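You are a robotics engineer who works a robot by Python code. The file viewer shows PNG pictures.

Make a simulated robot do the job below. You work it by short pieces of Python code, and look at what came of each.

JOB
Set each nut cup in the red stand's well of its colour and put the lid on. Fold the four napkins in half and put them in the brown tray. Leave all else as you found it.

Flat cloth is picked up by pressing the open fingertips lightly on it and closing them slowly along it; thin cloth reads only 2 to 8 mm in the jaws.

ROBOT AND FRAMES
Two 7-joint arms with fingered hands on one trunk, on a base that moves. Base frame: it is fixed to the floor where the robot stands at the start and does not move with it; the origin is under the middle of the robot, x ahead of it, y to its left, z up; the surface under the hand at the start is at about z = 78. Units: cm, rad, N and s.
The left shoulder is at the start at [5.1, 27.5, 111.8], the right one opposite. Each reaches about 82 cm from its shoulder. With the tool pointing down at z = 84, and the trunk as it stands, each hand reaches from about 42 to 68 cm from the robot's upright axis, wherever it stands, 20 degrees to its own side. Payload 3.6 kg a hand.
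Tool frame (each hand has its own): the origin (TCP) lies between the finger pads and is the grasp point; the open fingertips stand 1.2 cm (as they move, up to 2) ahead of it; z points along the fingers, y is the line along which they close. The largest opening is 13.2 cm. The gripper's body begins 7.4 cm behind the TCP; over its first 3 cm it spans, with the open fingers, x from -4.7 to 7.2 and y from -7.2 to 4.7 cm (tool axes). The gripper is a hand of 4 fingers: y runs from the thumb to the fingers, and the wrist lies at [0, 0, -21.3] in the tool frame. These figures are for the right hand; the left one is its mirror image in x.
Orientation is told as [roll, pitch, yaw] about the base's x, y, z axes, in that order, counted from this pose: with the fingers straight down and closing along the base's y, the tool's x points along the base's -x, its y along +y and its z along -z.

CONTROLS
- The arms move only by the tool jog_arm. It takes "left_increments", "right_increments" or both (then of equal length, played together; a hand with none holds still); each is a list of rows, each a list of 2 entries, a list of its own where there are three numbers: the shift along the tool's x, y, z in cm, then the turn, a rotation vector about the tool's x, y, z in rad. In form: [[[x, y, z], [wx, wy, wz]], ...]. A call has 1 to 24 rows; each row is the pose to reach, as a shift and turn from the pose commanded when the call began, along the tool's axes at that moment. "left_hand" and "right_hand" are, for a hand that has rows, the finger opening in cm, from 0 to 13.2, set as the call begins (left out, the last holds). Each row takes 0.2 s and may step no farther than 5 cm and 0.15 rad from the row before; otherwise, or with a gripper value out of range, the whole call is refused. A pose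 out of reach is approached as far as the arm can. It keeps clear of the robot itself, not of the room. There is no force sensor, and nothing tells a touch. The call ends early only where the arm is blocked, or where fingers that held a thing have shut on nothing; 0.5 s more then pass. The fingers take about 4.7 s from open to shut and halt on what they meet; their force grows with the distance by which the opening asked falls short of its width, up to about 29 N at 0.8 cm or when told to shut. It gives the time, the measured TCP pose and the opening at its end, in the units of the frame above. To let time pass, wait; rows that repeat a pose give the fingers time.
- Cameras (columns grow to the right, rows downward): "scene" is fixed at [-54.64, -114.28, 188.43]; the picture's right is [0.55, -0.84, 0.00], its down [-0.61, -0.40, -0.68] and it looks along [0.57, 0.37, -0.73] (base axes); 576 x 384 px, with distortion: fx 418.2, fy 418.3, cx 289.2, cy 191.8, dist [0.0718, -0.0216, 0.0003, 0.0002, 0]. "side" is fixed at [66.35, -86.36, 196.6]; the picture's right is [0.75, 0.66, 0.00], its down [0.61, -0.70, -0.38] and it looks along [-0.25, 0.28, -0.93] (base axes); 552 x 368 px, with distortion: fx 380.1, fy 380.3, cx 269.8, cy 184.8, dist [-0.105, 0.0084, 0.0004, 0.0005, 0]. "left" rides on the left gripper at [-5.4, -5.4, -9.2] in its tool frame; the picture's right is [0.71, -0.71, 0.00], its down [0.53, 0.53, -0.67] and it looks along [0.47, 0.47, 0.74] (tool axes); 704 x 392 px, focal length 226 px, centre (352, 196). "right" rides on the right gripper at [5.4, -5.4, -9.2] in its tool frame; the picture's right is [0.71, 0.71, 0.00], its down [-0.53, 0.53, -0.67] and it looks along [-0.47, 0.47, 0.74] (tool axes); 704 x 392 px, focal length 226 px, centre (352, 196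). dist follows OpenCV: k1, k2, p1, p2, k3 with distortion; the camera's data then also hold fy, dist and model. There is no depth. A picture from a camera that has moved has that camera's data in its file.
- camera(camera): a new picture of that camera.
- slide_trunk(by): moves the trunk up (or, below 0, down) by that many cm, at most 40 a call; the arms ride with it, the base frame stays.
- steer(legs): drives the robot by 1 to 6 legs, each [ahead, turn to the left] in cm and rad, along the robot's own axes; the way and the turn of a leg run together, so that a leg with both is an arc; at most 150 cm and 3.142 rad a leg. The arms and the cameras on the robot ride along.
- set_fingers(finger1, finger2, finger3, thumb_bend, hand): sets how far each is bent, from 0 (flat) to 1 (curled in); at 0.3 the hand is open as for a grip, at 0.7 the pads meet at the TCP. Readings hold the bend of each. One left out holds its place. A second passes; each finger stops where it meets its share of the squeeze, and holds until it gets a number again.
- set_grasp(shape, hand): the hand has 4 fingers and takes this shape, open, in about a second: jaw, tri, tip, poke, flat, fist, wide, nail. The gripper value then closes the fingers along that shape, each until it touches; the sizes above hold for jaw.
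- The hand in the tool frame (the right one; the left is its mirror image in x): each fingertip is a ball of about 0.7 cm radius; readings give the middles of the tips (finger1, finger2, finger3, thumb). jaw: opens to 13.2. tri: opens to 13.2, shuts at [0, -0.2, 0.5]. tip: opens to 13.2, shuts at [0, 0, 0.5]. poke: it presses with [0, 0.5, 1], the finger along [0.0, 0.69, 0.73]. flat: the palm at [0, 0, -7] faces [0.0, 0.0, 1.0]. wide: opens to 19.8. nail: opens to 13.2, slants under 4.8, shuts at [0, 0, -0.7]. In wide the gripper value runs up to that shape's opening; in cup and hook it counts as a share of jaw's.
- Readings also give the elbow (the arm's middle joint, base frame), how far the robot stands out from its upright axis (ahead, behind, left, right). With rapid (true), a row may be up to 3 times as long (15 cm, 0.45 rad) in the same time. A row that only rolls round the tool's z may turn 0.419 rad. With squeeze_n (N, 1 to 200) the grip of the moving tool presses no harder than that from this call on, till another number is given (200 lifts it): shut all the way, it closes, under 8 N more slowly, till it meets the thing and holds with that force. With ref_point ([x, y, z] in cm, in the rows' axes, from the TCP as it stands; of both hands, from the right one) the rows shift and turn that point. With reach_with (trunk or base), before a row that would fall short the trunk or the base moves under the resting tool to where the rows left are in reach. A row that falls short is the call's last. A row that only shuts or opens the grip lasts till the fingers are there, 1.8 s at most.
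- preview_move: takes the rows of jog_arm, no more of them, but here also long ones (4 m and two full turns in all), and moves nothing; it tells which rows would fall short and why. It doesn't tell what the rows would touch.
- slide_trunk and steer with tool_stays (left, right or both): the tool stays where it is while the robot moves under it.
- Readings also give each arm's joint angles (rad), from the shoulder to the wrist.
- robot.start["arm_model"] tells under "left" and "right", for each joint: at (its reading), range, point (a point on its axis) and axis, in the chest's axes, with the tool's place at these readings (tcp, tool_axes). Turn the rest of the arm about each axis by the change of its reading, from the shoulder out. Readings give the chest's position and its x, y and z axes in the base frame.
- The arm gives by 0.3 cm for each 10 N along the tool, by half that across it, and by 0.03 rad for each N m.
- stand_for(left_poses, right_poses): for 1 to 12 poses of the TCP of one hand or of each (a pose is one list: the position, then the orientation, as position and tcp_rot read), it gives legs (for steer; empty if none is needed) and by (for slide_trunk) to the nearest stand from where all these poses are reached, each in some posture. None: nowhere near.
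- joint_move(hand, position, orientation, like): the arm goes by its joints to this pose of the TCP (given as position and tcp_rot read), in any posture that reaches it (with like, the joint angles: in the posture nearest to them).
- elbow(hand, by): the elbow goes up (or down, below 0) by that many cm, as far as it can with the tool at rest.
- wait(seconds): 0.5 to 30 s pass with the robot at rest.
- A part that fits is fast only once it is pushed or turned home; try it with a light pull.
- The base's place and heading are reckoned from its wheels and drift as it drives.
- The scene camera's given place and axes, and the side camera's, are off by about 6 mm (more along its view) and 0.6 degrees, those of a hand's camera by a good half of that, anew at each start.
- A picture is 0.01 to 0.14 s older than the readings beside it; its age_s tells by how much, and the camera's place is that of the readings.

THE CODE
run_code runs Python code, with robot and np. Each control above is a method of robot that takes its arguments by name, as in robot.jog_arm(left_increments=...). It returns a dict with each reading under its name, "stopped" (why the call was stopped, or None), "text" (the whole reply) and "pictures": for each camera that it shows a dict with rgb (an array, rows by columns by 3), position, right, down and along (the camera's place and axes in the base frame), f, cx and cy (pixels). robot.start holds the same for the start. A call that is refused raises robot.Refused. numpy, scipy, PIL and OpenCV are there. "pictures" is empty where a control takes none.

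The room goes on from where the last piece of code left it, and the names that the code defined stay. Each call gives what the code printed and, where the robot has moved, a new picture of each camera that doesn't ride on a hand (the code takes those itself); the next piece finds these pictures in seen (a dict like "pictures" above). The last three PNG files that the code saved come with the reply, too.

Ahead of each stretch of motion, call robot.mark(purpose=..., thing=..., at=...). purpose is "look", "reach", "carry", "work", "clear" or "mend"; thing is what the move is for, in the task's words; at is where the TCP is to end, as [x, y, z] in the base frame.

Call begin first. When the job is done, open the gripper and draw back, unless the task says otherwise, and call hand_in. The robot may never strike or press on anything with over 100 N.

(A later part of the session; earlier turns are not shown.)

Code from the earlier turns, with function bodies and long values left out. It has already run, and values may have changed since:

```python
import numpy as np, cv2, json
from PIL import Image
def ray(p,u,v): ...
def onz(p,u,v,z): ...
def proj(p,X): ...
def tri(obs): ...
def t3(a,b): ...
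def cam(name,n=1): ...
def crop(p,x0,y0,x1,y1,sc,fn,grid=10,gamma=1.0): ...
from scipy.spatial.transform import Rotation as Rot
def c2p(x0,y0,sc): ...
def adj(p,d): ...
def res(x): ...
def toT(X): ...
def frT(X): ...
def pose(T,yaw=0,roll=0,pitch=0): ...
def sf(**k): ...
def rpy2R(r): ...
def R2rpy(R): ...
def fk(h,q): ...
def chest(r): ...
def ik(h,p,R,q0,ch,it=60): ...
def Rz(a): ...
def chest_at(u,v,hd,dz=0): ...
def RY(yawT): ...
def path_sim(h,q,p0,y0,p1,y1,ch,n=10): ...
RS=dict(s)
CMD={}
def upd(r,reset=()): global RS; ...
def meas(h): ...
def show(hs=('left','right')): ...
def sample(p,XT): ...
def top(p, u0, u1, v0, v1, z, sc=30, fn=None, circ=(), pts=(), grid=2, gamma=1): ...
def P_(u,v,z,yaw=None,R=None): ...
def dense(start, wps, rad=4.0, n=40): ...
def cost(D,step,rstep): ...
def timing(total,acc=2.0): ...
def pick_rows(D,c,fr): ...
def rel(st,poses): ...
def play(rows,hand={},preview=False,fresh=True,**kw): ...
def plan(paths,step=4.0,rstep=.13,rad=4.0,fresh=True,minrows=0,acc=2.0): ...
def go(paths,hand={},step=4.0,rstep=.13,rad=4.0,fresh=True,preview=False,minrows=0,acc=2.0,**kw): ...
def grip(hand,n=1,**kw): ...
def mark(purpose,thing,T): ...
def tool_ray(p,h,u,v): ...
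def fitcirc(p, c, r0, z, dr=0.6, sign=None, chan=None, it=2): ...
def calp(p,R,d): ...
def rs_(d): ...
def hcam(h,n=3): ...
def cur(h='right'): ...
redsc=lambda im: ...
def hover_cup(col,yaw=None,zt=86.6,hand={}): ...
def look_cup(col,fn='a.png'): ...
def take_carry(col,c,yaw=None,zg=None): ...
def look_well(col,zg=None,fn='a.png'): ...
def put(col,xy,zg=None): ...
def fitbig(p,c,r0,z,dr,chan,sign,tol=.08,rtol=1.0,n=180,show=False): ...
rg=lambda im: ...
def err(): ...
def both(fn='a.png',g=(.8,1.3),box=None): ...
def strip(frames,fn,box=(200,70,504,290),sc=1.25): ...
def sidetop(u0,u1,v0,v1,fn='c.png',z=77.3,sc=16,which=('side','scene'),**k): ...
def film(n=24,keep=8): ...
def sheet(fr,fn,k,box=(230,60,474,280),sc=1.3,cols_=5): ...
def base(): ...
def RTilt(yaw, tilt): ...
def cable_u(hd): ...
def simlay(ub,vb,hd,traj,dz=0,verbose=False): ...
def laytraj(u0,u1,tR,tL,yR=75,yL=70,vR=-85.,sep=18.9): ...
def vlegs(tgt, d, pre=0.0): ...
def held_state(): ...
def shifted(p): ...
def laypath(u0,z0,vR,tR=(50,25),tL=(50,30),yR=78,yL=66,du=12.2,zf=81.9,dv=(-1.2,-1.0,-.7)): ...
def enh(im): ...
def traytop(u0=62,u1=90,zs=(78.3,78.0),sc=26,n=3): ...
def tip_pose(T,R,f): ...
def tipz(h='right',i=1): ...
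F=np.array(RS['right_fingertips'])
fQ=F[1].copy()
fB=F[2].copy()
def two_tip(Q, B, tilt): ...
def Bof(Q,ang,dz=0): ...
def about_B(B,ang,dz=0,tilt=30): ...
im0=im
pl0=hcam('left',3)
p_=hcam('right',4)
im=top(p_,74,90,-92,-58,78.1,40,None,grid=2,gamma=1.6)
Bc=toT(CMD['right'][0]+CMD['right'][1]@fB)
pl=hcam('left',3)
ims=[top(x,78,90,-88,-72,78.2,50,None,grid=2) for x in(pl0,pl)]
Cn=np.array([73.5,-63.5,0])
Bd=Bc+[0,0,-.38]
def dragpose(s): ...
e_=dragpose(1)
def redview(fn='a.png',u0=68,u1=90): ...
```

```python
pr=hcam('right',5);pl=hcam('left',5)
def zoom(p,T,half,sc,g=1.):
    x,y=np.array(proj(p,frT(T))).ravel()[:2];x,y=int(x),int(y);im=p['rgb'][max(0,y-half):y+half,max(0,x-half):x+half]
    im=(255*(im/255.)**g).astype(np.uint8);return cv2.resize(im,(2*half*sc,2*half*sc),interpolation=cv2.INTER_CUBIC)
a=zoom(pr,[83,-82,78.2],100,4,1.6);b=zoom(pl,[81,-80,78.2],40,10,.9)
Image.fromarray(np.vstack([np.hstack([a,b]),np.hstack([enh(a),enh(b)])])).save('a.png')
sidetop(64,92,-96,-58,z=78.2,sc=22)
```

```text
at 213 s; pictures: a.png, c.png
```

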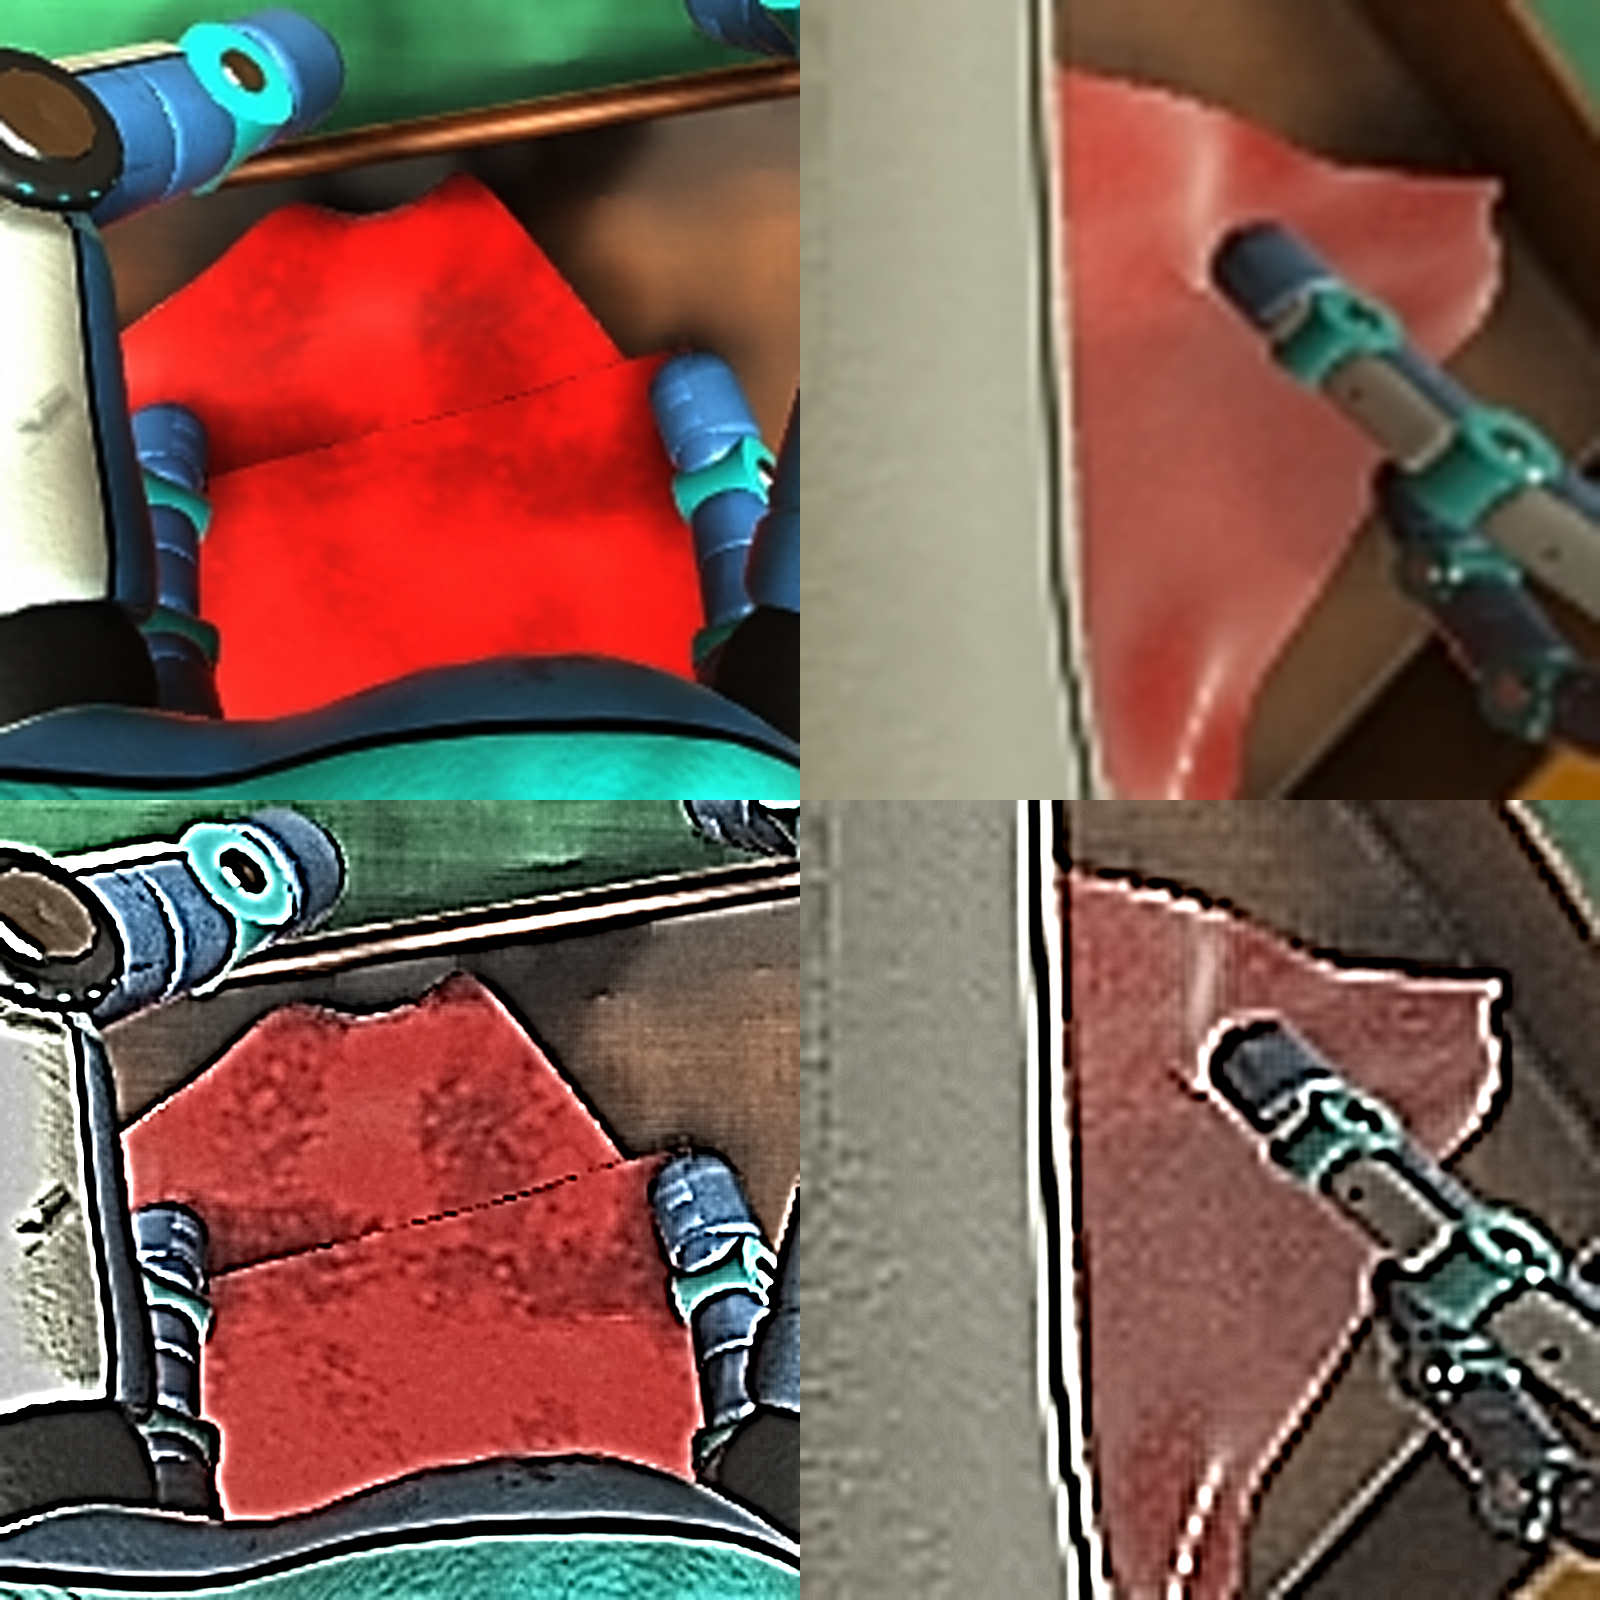

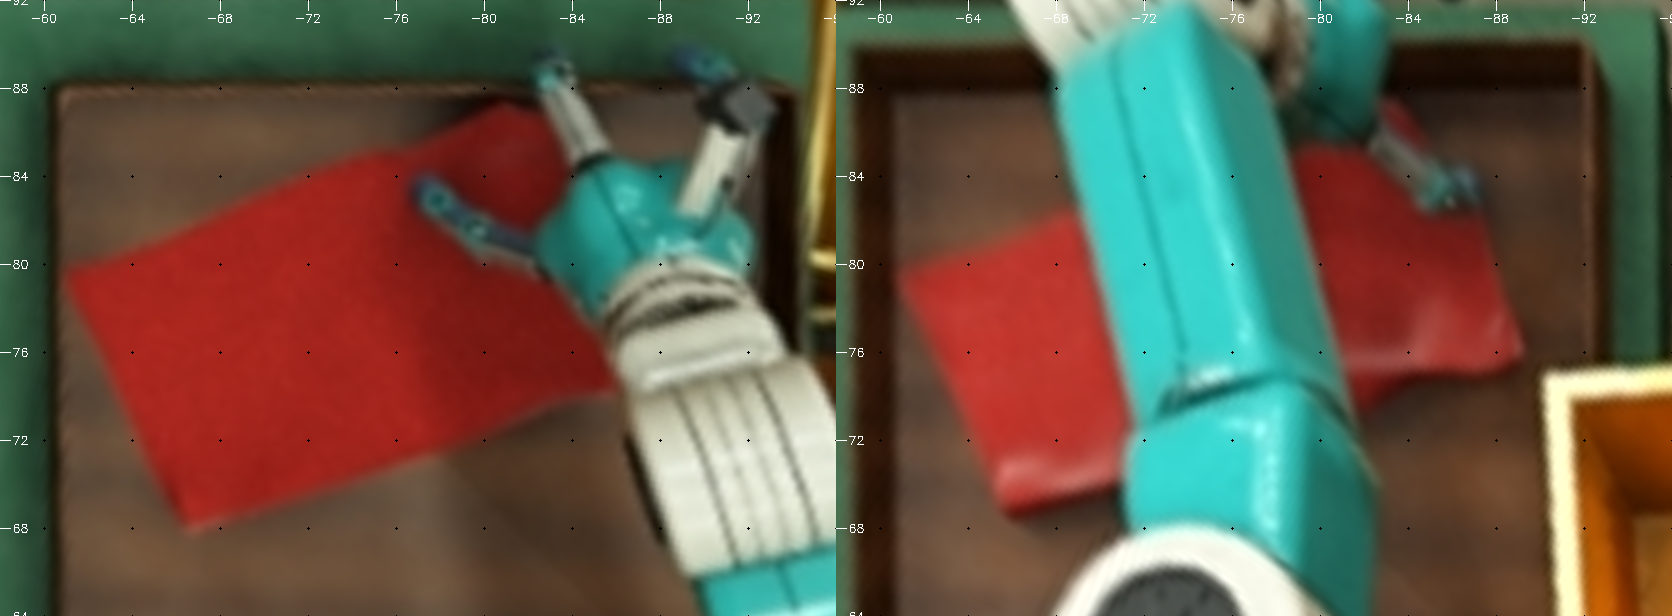

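```python
def dragpose(s):
    a=np.radians(-18*s);M=np.array([[np.cos(a),-np.sin(a),0],[np.sin(a),np.cos(a),0],[0,0,1]])
    return about_B(Cn+M@(Bd-Cn)+[0,1.2*s,0],94-18*s,.44)
r=play({'right':[dragpose(s) for s in (.39,.46,.56,.67,.78,.88,.96,1.)]},fresh=False)
print(tipz('right',1),tipz('right',2),toT(meas('right')[0])-toT(CMD['right'][0]),np.degrees(Rot.from_matrix(CMD['right'][1].T@meas('right')[1]).as_rotvec()))
redview(u0=64,u1=88);sidetop(60,92,-96,-58,z=78.2,sc=22)
```

```text
[ 77.72 -87.83  78.79] [ 79.87 -78.77  78.53] [0.06 0.09 0.29] [ 0.19 -0.38  0.16]
at 215 s; pictures: scene, side, a.png, b.png, c.png
```

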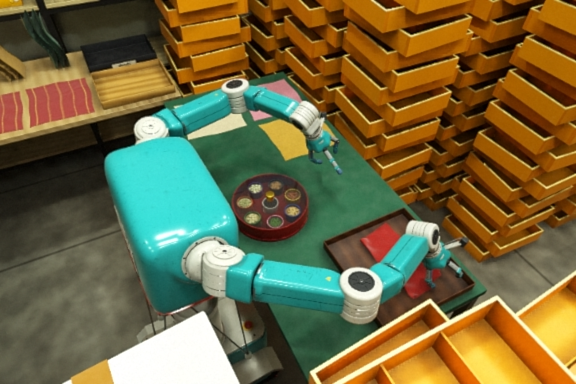

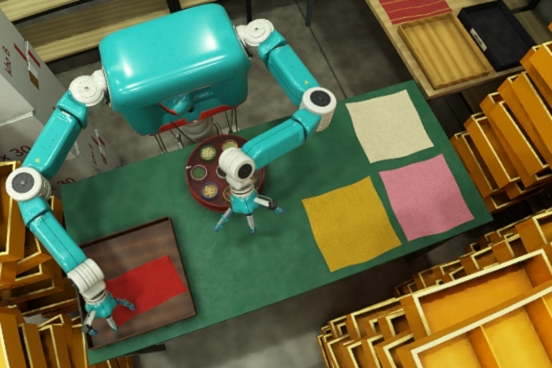

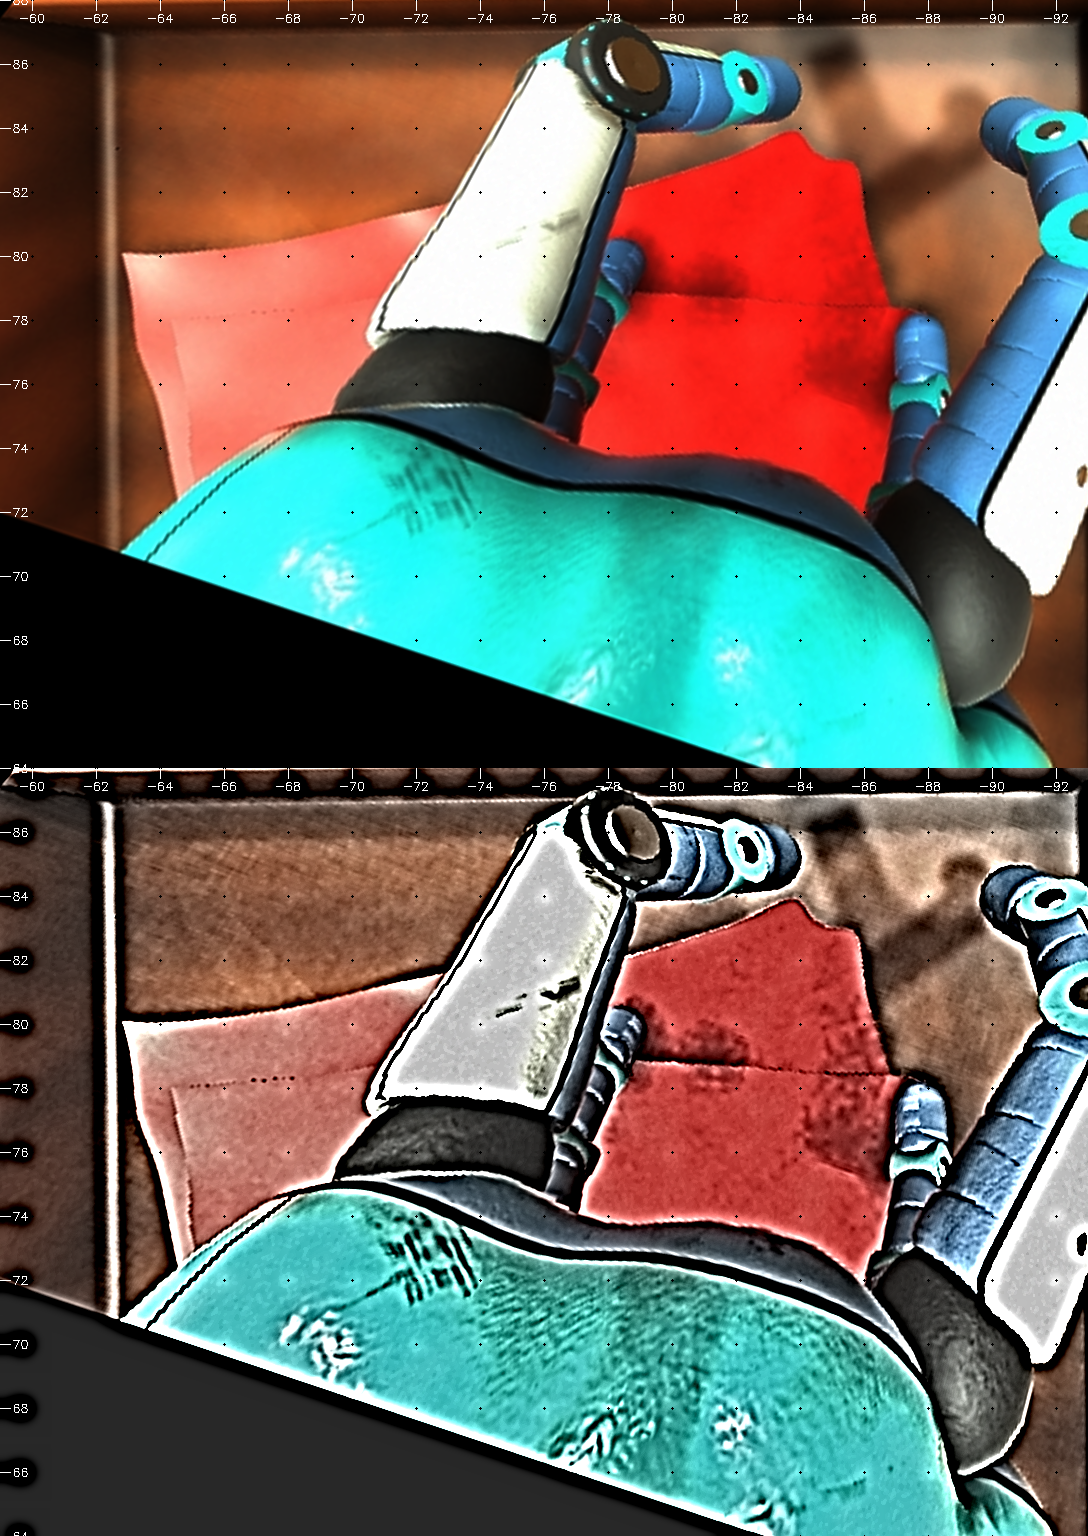

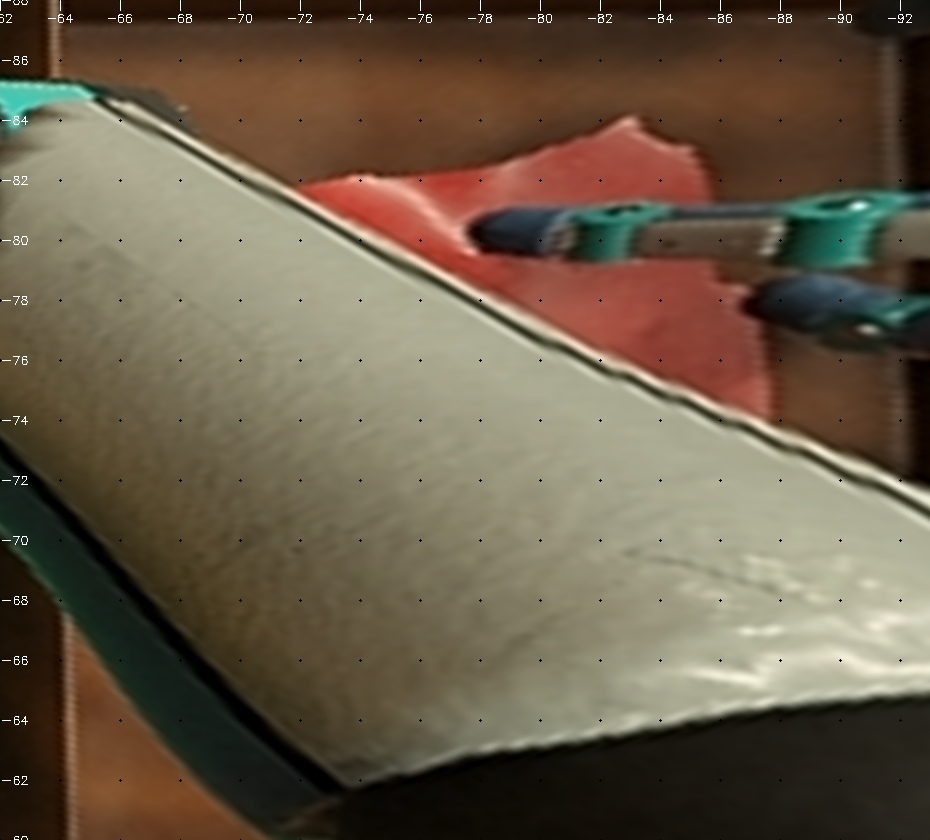

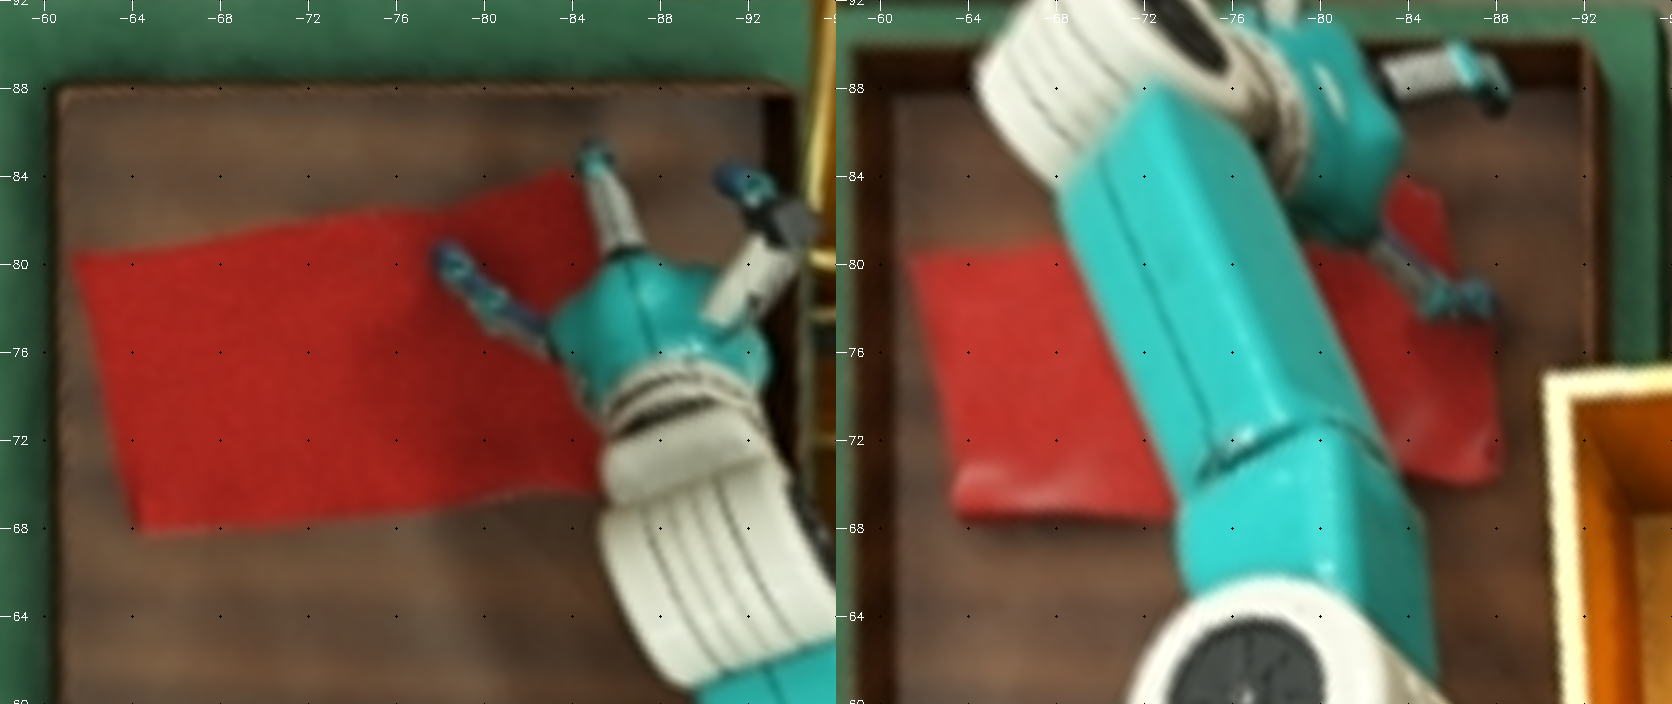

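```python
show()
def upright(ang,tilt):
    # closing line (finger 2 -> thumb) at ang degrees from u; the +x side (finger 1) raised by tilt
    return RY(np.radians(90+ang))@Rot.from_euler('y',np.radians(tilt)).as_matrix()
Ru=upright(27,6);print('x axis',toT(Ru[:,0]).round(2),'y',toT(Ru[:,1]).round(2),'z',toT(Ru[:,2]).round(2))
tgt=(frT([80.9,-86.2,81.0]),Ru);c0=CMD['right']
path={'right':[(c0[0]+[0,0,1.3],c0[1]),tgt]}
rws=plan(path,2.0,.1,1.0,False,0,2.0)['right']
for p_,R_ in rws: print(toT(p_).round(1),[toT(p_+R_@f).round(1).tolist() for f in F])
play({'right':rws},preview=True,fresh=False)
print(rws and simlay(13.54,-44.74,2.5,{'right':[tgt],'left':[meas('left')]},dz=-6,verbose=True))
```

```text
t 215.2 base [ 13.54 -44.74] 2.5 chest [-8.83, -46.3, 103.34] [0.8844, -0.4582, -0.0886]
left [ 69.89 -37.46  92.94] [-25.78   0.23  87.16] w 4.69 elbow [ 49.   -10.88 107.1 ] q [1.63, 0.564, -1.1, 1.531, -1.95, 1.573, 1.171]
right [ 82.09 -85.27  81.41] [-23.09  19.71 110.25] w 4.15 elbow [ 45.16 -91.73 105.29] q [1.396, 1.108, -1.396, 1.234, -1.878, 1.023, 0.183]
x axis [ 0.45 -0.89  0.1 ] y [-0.89 -0.45  0.  ] z [ 0.05 -0.09 -0.99]
[ 82.  -85.4  81.8] [[83.9, -89.6, 83.0], [77.5, -87.9, 79.3], [79.8, -78.9, 78.9], [84.7, -84.1, 82.5]]
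[ 81.8 -85.5  82. ] [[83.7, -89.8, 83.0], [77.2, -88.1, 79.8], [79.3, -79.0, 79.3], [84.6, -84.3, 82.5]]
[ 81.6 -85.7  81.9] [[83.7, -89.9, 82.7], [76.8, -88.2, 80.1], [78.9, -79.1, 79.5], [84.4, -84.4, 82.2]]
[ 81.4 -85.8  81.6] [[83.6, -90.1, 82.2], [76.5, -88.4, 80.2], [78.5, -79.3, 79.6], [84.2, -84.6, 81.7]]
[ 81.2 -86.   81.4] [[83.4, -90.2, 81.7], [76.2, -88.5, 80.4], [78.1, -79.4, 79.7], [84.0, -84.7, 81.2]]
[ 81.  -86.1  81.1] [[83.2, -90.4, 81.2], [75.9, -88.7, 80.5], [77.7, -79.6, 79.8], [83.8, -84.8, 80.7]]
[ 80.9 -86.2  81. ] [[83.1, -90.4, 81.0], [75.8, -88.8, 80.5], [77.6, -79.6, 79.8], [83.7, -84.9, 80.5]]
every row is in reach
right [ 80.9 -86.2  81. ] 1.27 [ 1.47  0.69 -1.4   0.35 -1.52  1.44 -0.47] [ 49.86 -80.76 103.96]
left [ 69.89 -37.46  92.94] 0.0 [ 1.6   0.55 -1.11  1.49 -1.95  1.54  1.14] [ 48.02 -11.33 107.32]
{'right': (np.float64(1.27), array([0.35]), np.float64(-80.8)), 'left': (np.float64(0.0), array([1.49]), np.float64(-11.3))}
at 215 s; pictures: scene, side
```

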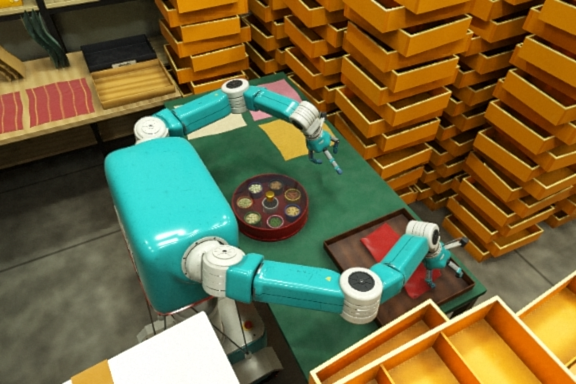

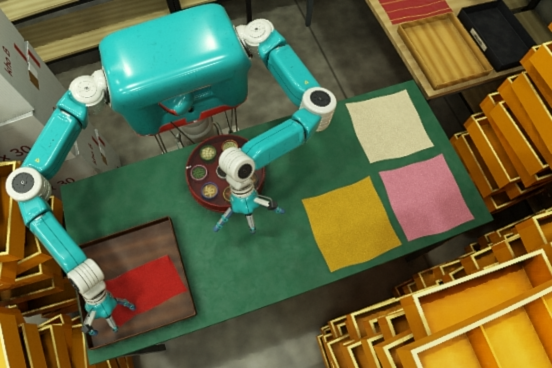

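```python
mark('mend','red napkin',[80.9,-86.2,81.0])
r=play({'right':rws},fresh=False)
r=upd(robot.set_fingers(hand='right',finger1=.5,finger2=.5,finger3=.12,thumb_bend=.66))
show();print(np.array(RS['right_fingertips']),RS['right_bend']);print([tipz('right',i).round(2) for i in range(4)])
def redview(fn='a.png',u0=68,u1=90,v0=-93,v1=-72,sc=40,pts=None):
    pts=pts or [tuple(tipz('right',i)[:2]) for i in(1,3)]
    im=top(hcam('right',4),u0,u1,v0,v1,78.1,sc,None,grid=2,gamma=1.6,pts=pts);il=top(hcam('left',3),u0,u1,v0,v1,78.1,sc,None,grid=2,pts=pts)
    Image.fromarray(np.vstack([np.hstack([im,il]),np.hstack([enh(im),enh(il)])])).save(fn)
redview(u0=68,u1=88)
```

```text
t 218.2 base [ 13.54 -44.74] 2.5 chest [-8.78, -46.35, 102.99] [0.8842, -0.458, -0.0914]
left [ 69.85 -37.5   92.96] [-25.78   0.23  87.16] w 4.69 elbow [ 49.06 -10.98 107.  ] q [1.639, 0.565, -1.094, 1.531, -1.944, 1.58, 1.171]
right [ 80.77 -86.25  80.95] [  0.17   5.67 117.18] w 2.72 elbow [ 51.29 -79.29 103.89] q [1.567, 0.677, -1.754, 0.262, -1.171, 1.417, -0.548]
[[ 3.93 -0.01  0.46]
 [ 0.04  4.04  0.41]
 [-9.1   0.03 -0.47]
 [ 0.08 -1.23  0.46]] [0.5, 0.49, 0.12, 0.66]
[array([ 82.59, -89.77,  80.88]), array([ 77.22, -88.17,  80.56]), array([ 76.59, -78.17,  80.52]), array([ 81.92, -85.8 ,  80.5 ])]
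at 218 s; pictures: scene, side, a.png
```

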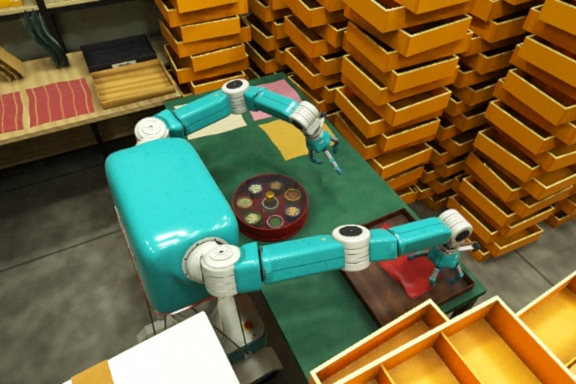

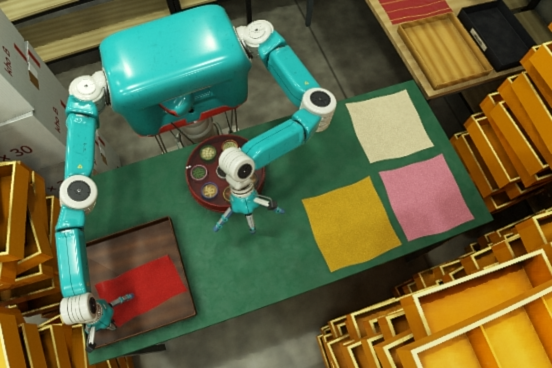

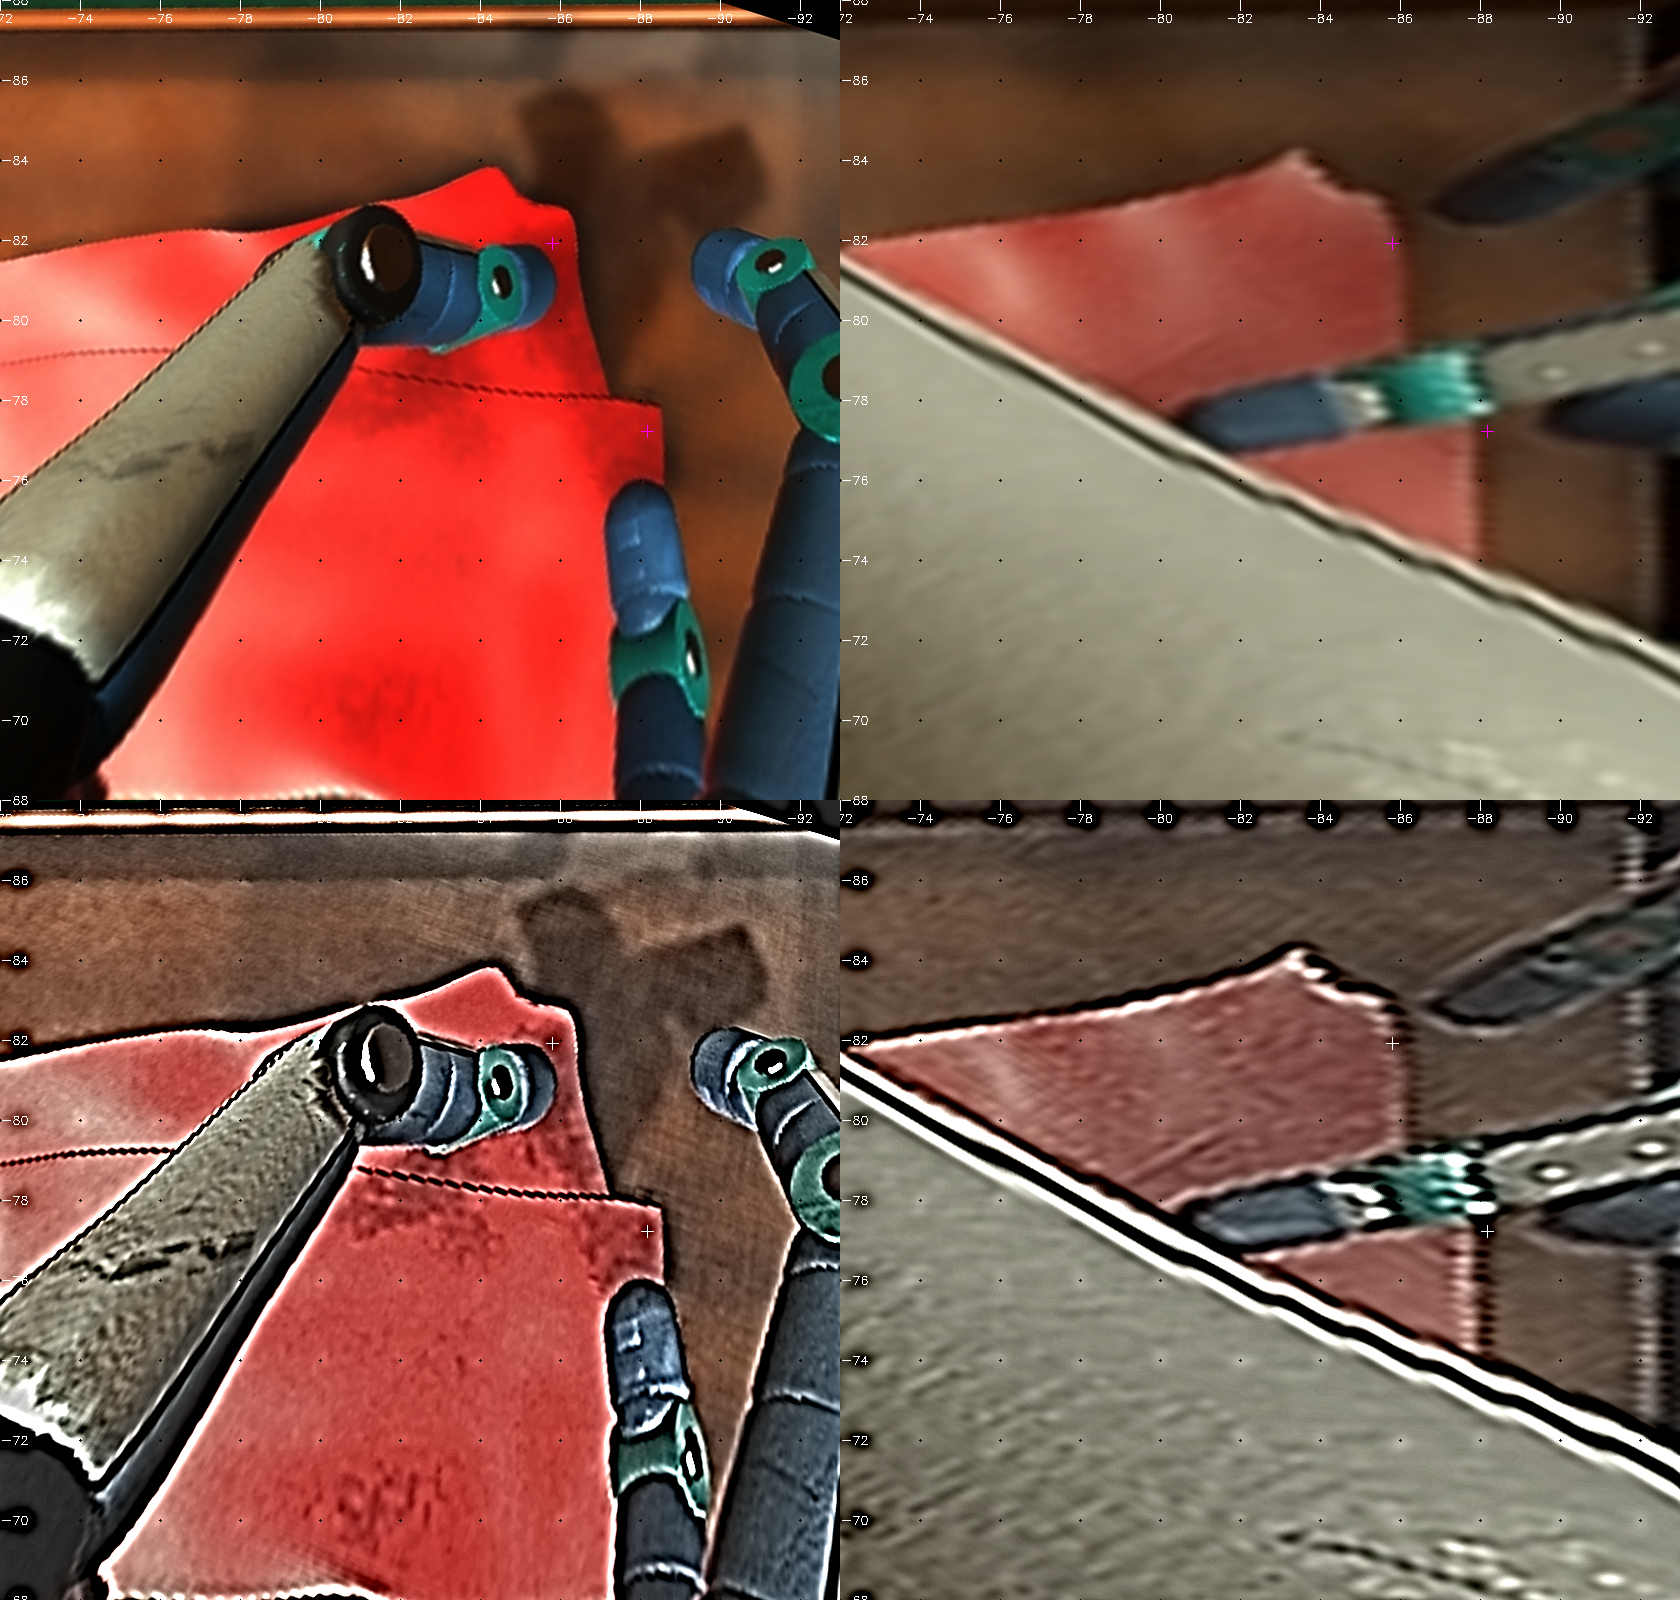

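```python
r=upd(robot.set_fingers(hand='right',finger3=0.))
F=np.array(RS['right_fingertips']);print(F)
Ru2=upright(28.5,5)@Rot.from_euler('x',np.radians(-1.2)).as_matrix()
def atQ(z): return tip_pose([77.45,-88.3,z],Ru2,F[1])
print([toT(atQ(78.55)[0]+Ru2@f).round(2) for f in F])
rws=[atQ(z) for z in(80.2,79.4,78.85,78.6,78.5)]
rr=play({'right':rws},preview=True,fresh=False)
```

```text
[[ 3.93 -0.01  0.46]
 [ 0.07  4.02  0.49]
 [-9.73 -0.02 -1.11]
 [ 0.08 -1.23  0.46]]
[array([ 82.83, -89.76,  78.83]), array([ 77.45, -88.3 ,  78.55]), array([ 76.31, -77.66,  79.21]), array([ 82.07, -85.81,  78.47])]
right hand would fall short: row 1, 2, 3, 4, 5 (row 1: the arm is stretched; short by 0.4 cm and 0.035 rad; the last pose is in reach with the trunk moved by -5.0 cm; with reach_with the robot looks for a place from which the rows are in reach)
right fingertips at the last pose, as now bent (base frame): [[26.8, -119.2, 78.7], [22.9, -115.1, 78.5], [27.2, -105.3, 79.1], [28.2, -115.3, 78.4]]
at 219 s; pictures: scene, side
```

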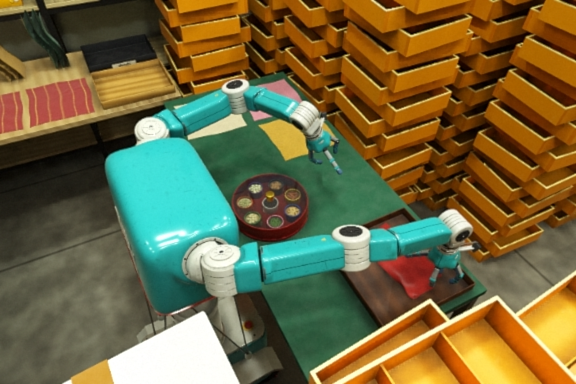

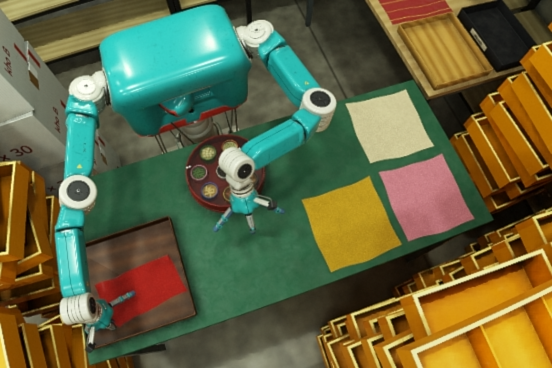

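```python
r=upd(robot.steer(legs=[[1.8,0]],tool_stays='right'),('left','right'));show()
rr=play({'right':rws},preview=True)
if 'every row' in rr['text']:
    mark('mend','red napkin',toT(rws[-1][0]))
    r=play({'right':rws})
    def ferr(h='right'): print('tips',[tipz(h,i).round(2).tolist() for i in range(4)],'err',(toT(meas(h)[0])-toT(CMD[h][0])).round(2),np.degrees(Rot.from_matrix(CMD[h][1].T@meas(h)[1]).as_rotvec()).round(2))
    ferr();redview(u0=68,u1=88)
```

```text
t 221.9 base [ 14.16 -44.69] 2.6 chest [-8.42, -46.51, 103.18] [0.8842, -0.4584, -0.0902]
left [ 70.27 -37.52  92.96] [-25.78   0.23  87.16] w 4.69 elbow [ 49.43 -10.86 107.1 ] q [1.635, 0.565, -1.098, 1.531, -1.946, 1.576, 1.173]
right [ 80.94 -86.34  80.94] [  0.23   5.79 117.18] w 2.72 elbow [ 52.2  -76.1  102.51] q [1.539, 0.565, -1.662, 0.024, -1.243, 1.464, -0.663]
right hand would fall short: row 3, 4, 5 (row 3: the arm is stretched; short by 0.5 cm and 0.0 rad; the last pose is in reach with the trunk moved by -5.0 cm; with reach_with the robot looks for a place from which the rows are in reach)
right fingertips at the last pose, as now bent (base frame): [[26.9, -119.2, 78.8], [23.0, -115.1, 78.5], [27.3, -105.4, 79.2], [28.3, -115.2, 78.4]]
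at 222 s; pictures: scene, side
```

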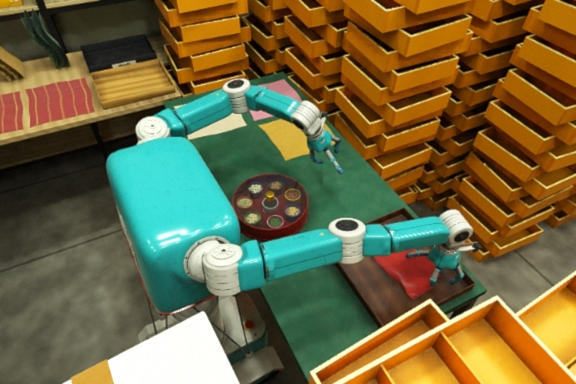

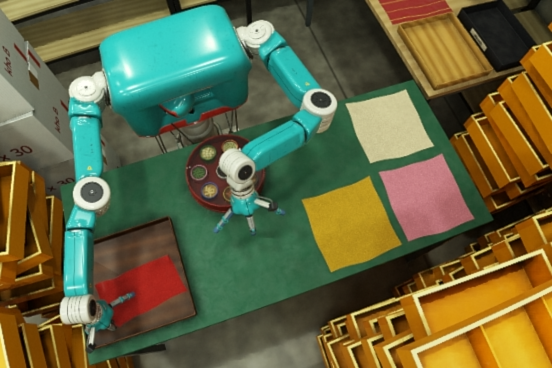

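```python
print(r['text'])
print([j['range'] for j in robot.start['arm_model']['right']['joints']] if 'joints' in robot.start['arm_model']['right'] else robot.start['arm_model']['right'].keys())
sidetop(10,60,-70,-20,z=84,sc=16)
```

```text
clock: 221.9
left_position: [42.13, -67.61, 92.96]
left_tcp_rot: [-0.45, 0.004, 0.998]
left_width: 4.69
left_shape: tip
left_bend: [0.06, 0.56, 0.04, 0.55]
left_fingertips: [[-9.47, -0.04, -0.78], [0.07, 2.97, 0.57], [9.68, -0.04, -0.94], [0.04, -2.99, 0.43]]
left_joint angles: [1.635, 0.565, -1.098, 1.531, -1.946, 1.576, 1.173]
left_elbow: [37.39, -34.1, 107.1]
right_position: [26.98, -115.23, 80.94]
right_tcp_rot: [0.004, 0.101, 1.522]
right_width: 2.72
right_shape: fingers
right_bend: [0.5, 0.5, 0.05, 0.66]
right_fingertips: [[3.93, -0.01, 0.46], [0.07, 4.02, 0.49], [-9.66, -0.01, -1.07], [0.08, -1.23, 0.46]]
right_joint angles: [1.539, 0.565, -1.662, 0.024, -1.243, 1.464, -0.663]
right_elbow: [7.2, -92.0, 102.51]
trunk travel left (down, up): [-30.9, 36.7]
robot x, y, heading: [-10.06, -45.79, -0.478]
stands out: [75.0, 26.0, 38.0, 50.0]
chest position: [-8.42, -46.51, 103.18]
chest axes: [[0.8842, -0.4584, -0.0902], [0.4602, 0.8878, 0.0001], [0.0801, -0.0416, 0.9959]]
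cut short: leg 1
dict_keys(['at', 'range', 'point', 'axis', 'slides', 'tcp', 'tool_axes'])
at 222 s; pictures: c.png
```

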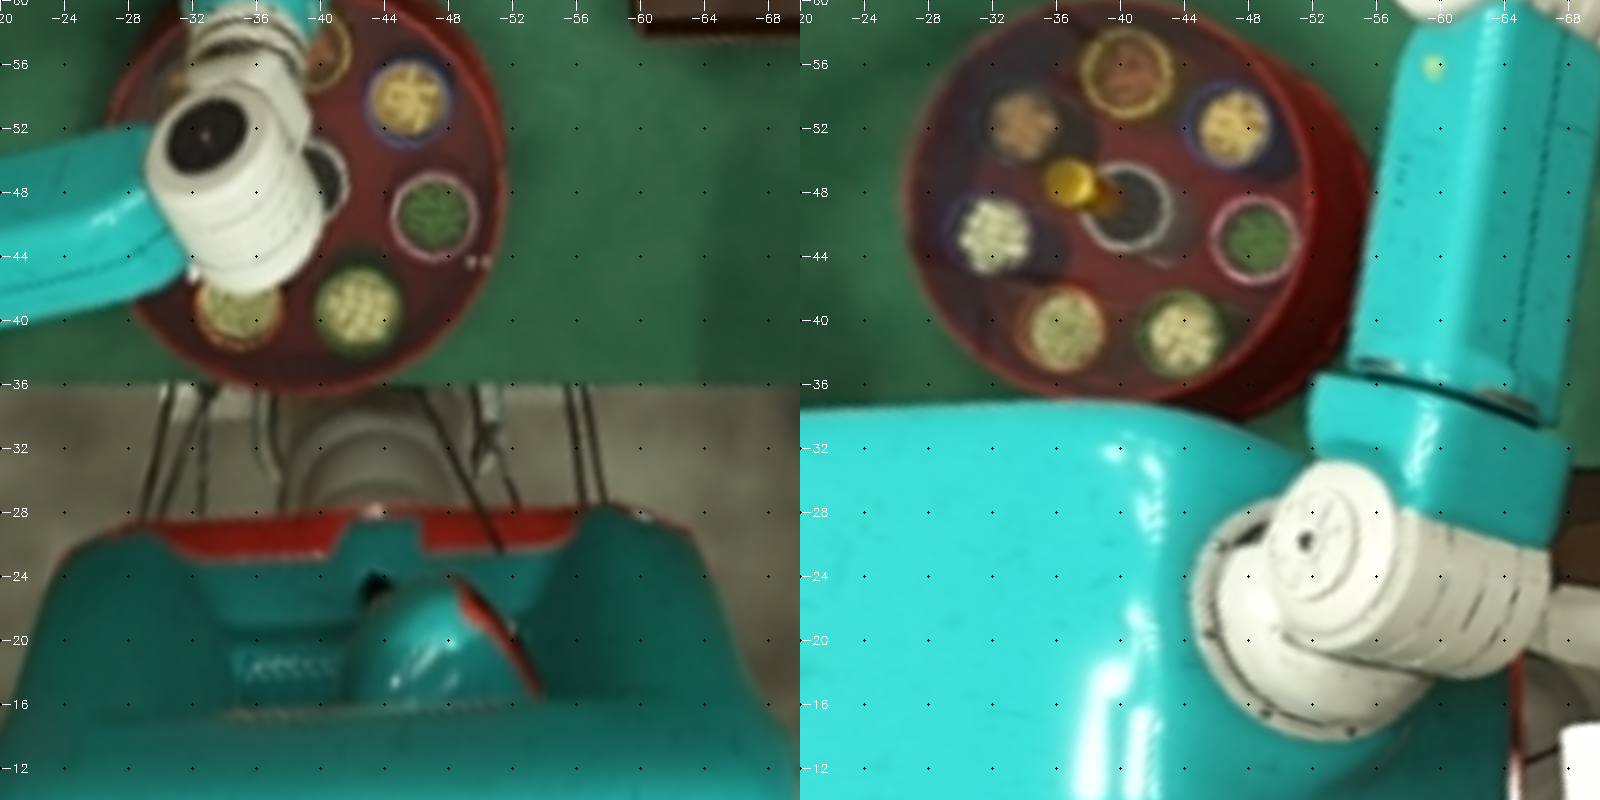

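```python
am=robot.start['arm_model']['right']; print(np.round(am['range'],2))
q=np.array(RS['right_joint angles'])
for q4 in np.arange(-.1,.8,.1):
    qq=q.copy();qq[3]=q4;p_,R_,pts,_=fk('right',qq);w=p_-21.3*R_[:,2];print(round(q4,1),np.linalg.norm(w-pts[1]).round(2),end=' | ')
```

```text
[[-1.15  2.97]
 [-0.4   2.57]
 [-2.57  2.57]
 [ 0.03  2.51]
 [-2.86  2.86]
 [-2.01  2.01]
 [-3.    3.  ]]
-0.1 59.63 | 0.0 59.99 | 0.1 60.21 | 0.2 60.28 | 0.3 60.19 | 0.4 59.96 | 0.5 59.57 | 0.6 59.04 | 0.7 58.36 |
at 222 s; pictures: none, as the robot has not moved
```

```python
m=meas('right')
for d in (.5,1.5,3):
    rr=play({'right':[(m[0]+frT([-d*k/3,0,0]),m[1]) for k in(1,2,3)]},preview=True)
```

```text
right hand would fall short: row 3 (row 3: joint 4 at its end (1 is at the shoulder); short by 0.4 cm and 0.0 rad; another posture of the arm reaches the last pose; with reach_with the robot looks for a place from which the rows are in reach)
right fingertips at the last pose, as now bent (base frame): [[26.3, -119.0, 80.9], [22.5, -114.8, 80.5], [27.0, -105.2, 81.1], [27.8, -115.1, 80.5]]
right hand would fall short: row 1, 2, 3 (row 1: joint 4 at its end (1 is at the shoulder); short by 0.5 cm and 0.0 rad; another posture of the arm reaches the last pose; with reach_with the robot looks for a place from which the rows are in reach)
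right fingertips at the last pose, as now bent (base frame): [[25.5, -118.5, 80.9], [21.7, -114.3, 80.5], [26.2, -104.7, 81.1], [27.0, -114.6, 80.5]]
right hand would fall short: row 1, 2, 3 (row 1: joint 4 at its end (1 is at the shoulder); short by 1.0 cm and 0.0 rad; another posture of the arm reaches the last pose; with reach_with the robot looks for a place from which the rows are in reach)
right fingertips at the last pose, as now bent (base frame): [[24.2, -117.7, 80.9], [20.4, -113.6, 80.5], [24.9, -104.0, 81.1], [25.7, -113.8, 80.5]]
at 222 s; pictures: scene, side
```

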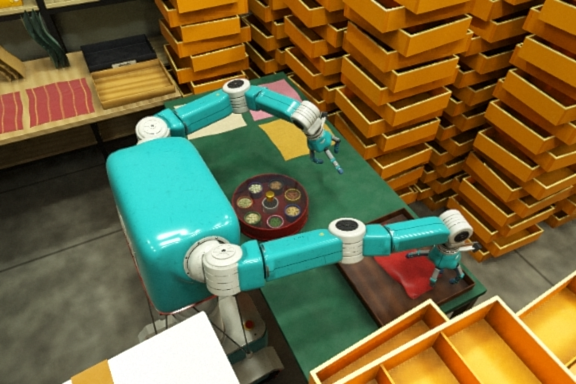

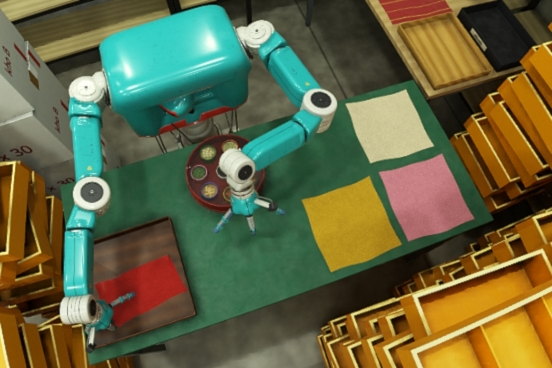

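```python
mark('mend','red napkin',toT(atQ(81.0)[0]))
r=upd(robot.steer(legs=[[1.5,0]]),('left','right'));show();print([l for l in r['text'].split('\n') if 'short' in l or 'bump' in l])
def chest_now(): return np.array(RS['chest position'] if 'chest position' in RS else RS['chest_position']),np.array(RS['chest axes'] if 'chest axes' in RS else RS['chest_axes']).T
ch=chest_now();q0_=np.array(RS['right_joint angles']);tg=atQ(81.0)
pf,Rf,_,_=fk('right',q0_);off=meas('right')[0]-(ch[1]@pf+ch[0]);print('model off',off)
qs=np.array([1.52,.8,-1.66,.6,-1.3,1.4,-.35]);q1_,e1,pts=ik('right',tg[0]-off,tg[1],qs,ch);print(q1_,e1,toT(pts[3]))
for s in np.linspace(0,1,6):
    pf,Rf,_,_=fk('right',q0_+(q1_-q0_)*s);pw=ch[1]@pf+ch[0]+off;Rw=ch[1]@Rf;print(toT(pw).round(2),[toT(pw+Rw@f)[2].round(2) for f in F])
```

```text
t 222.9 base [ 15.61 -44.38] 2.7 chest [-7.03, -47.27, 103.16] [0.8842, -0.4582, -0.091]
left [ 71.86 -37.4   92.89] [-25.73   0.17  87.16] w 4.69 elbow [ 50.91 -10.8  107.1 ] q [1.634, 0.565, -1.098, 1.531, -1.946, 1.576, 1.173]
right [ 82.54 -86.18  80.85] [  0.34   5.79 117.18] w 2.72 elbow [ 53.67 -76.04 102.49] q [1.539, 0.565, -1.662, 0.024, -1.243, 1.464, -0.663]
[]
model off [ 0.09 -0.02 -0.14]
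[ 1.57  0.86 -1.65  0.62 -1.3   1.4  -0.39] 0.0003383754184070932 [ 51.62 -84.26 106.17]
[ 82.54 -86.18  80.85] [np.float64(80.79), np.float64(80.39), np.float64(80.97), np.float64(80.39)]
[ 82.58 -86.33  80.9 ] [np.float64(80.83), np.float64(80.47), np.float64(81.05), np.float64(80.44)]
[ 82.44 -86.42  80.98] [np.float64(80.9), np.float64(80.57), np.float64(81.16), np.float64(80.51)]
[ 82.12 -86.45  81.09] [np.float64(81.0), np.float64(80.69), np.float64(81.3), np.float64(80.62)]
[ 81.62 -86.4   81.23] [np.float64(81.13), np.float64(80.83), np.float64(81.46), np.float64(80.76)]
[ 80.94 -86.29  81.4 ] [np.float64(81.28), np.float64(81.0), np.float64(81.65), np.float64(80.92)]
at 223 s; pictures: scene, side
```

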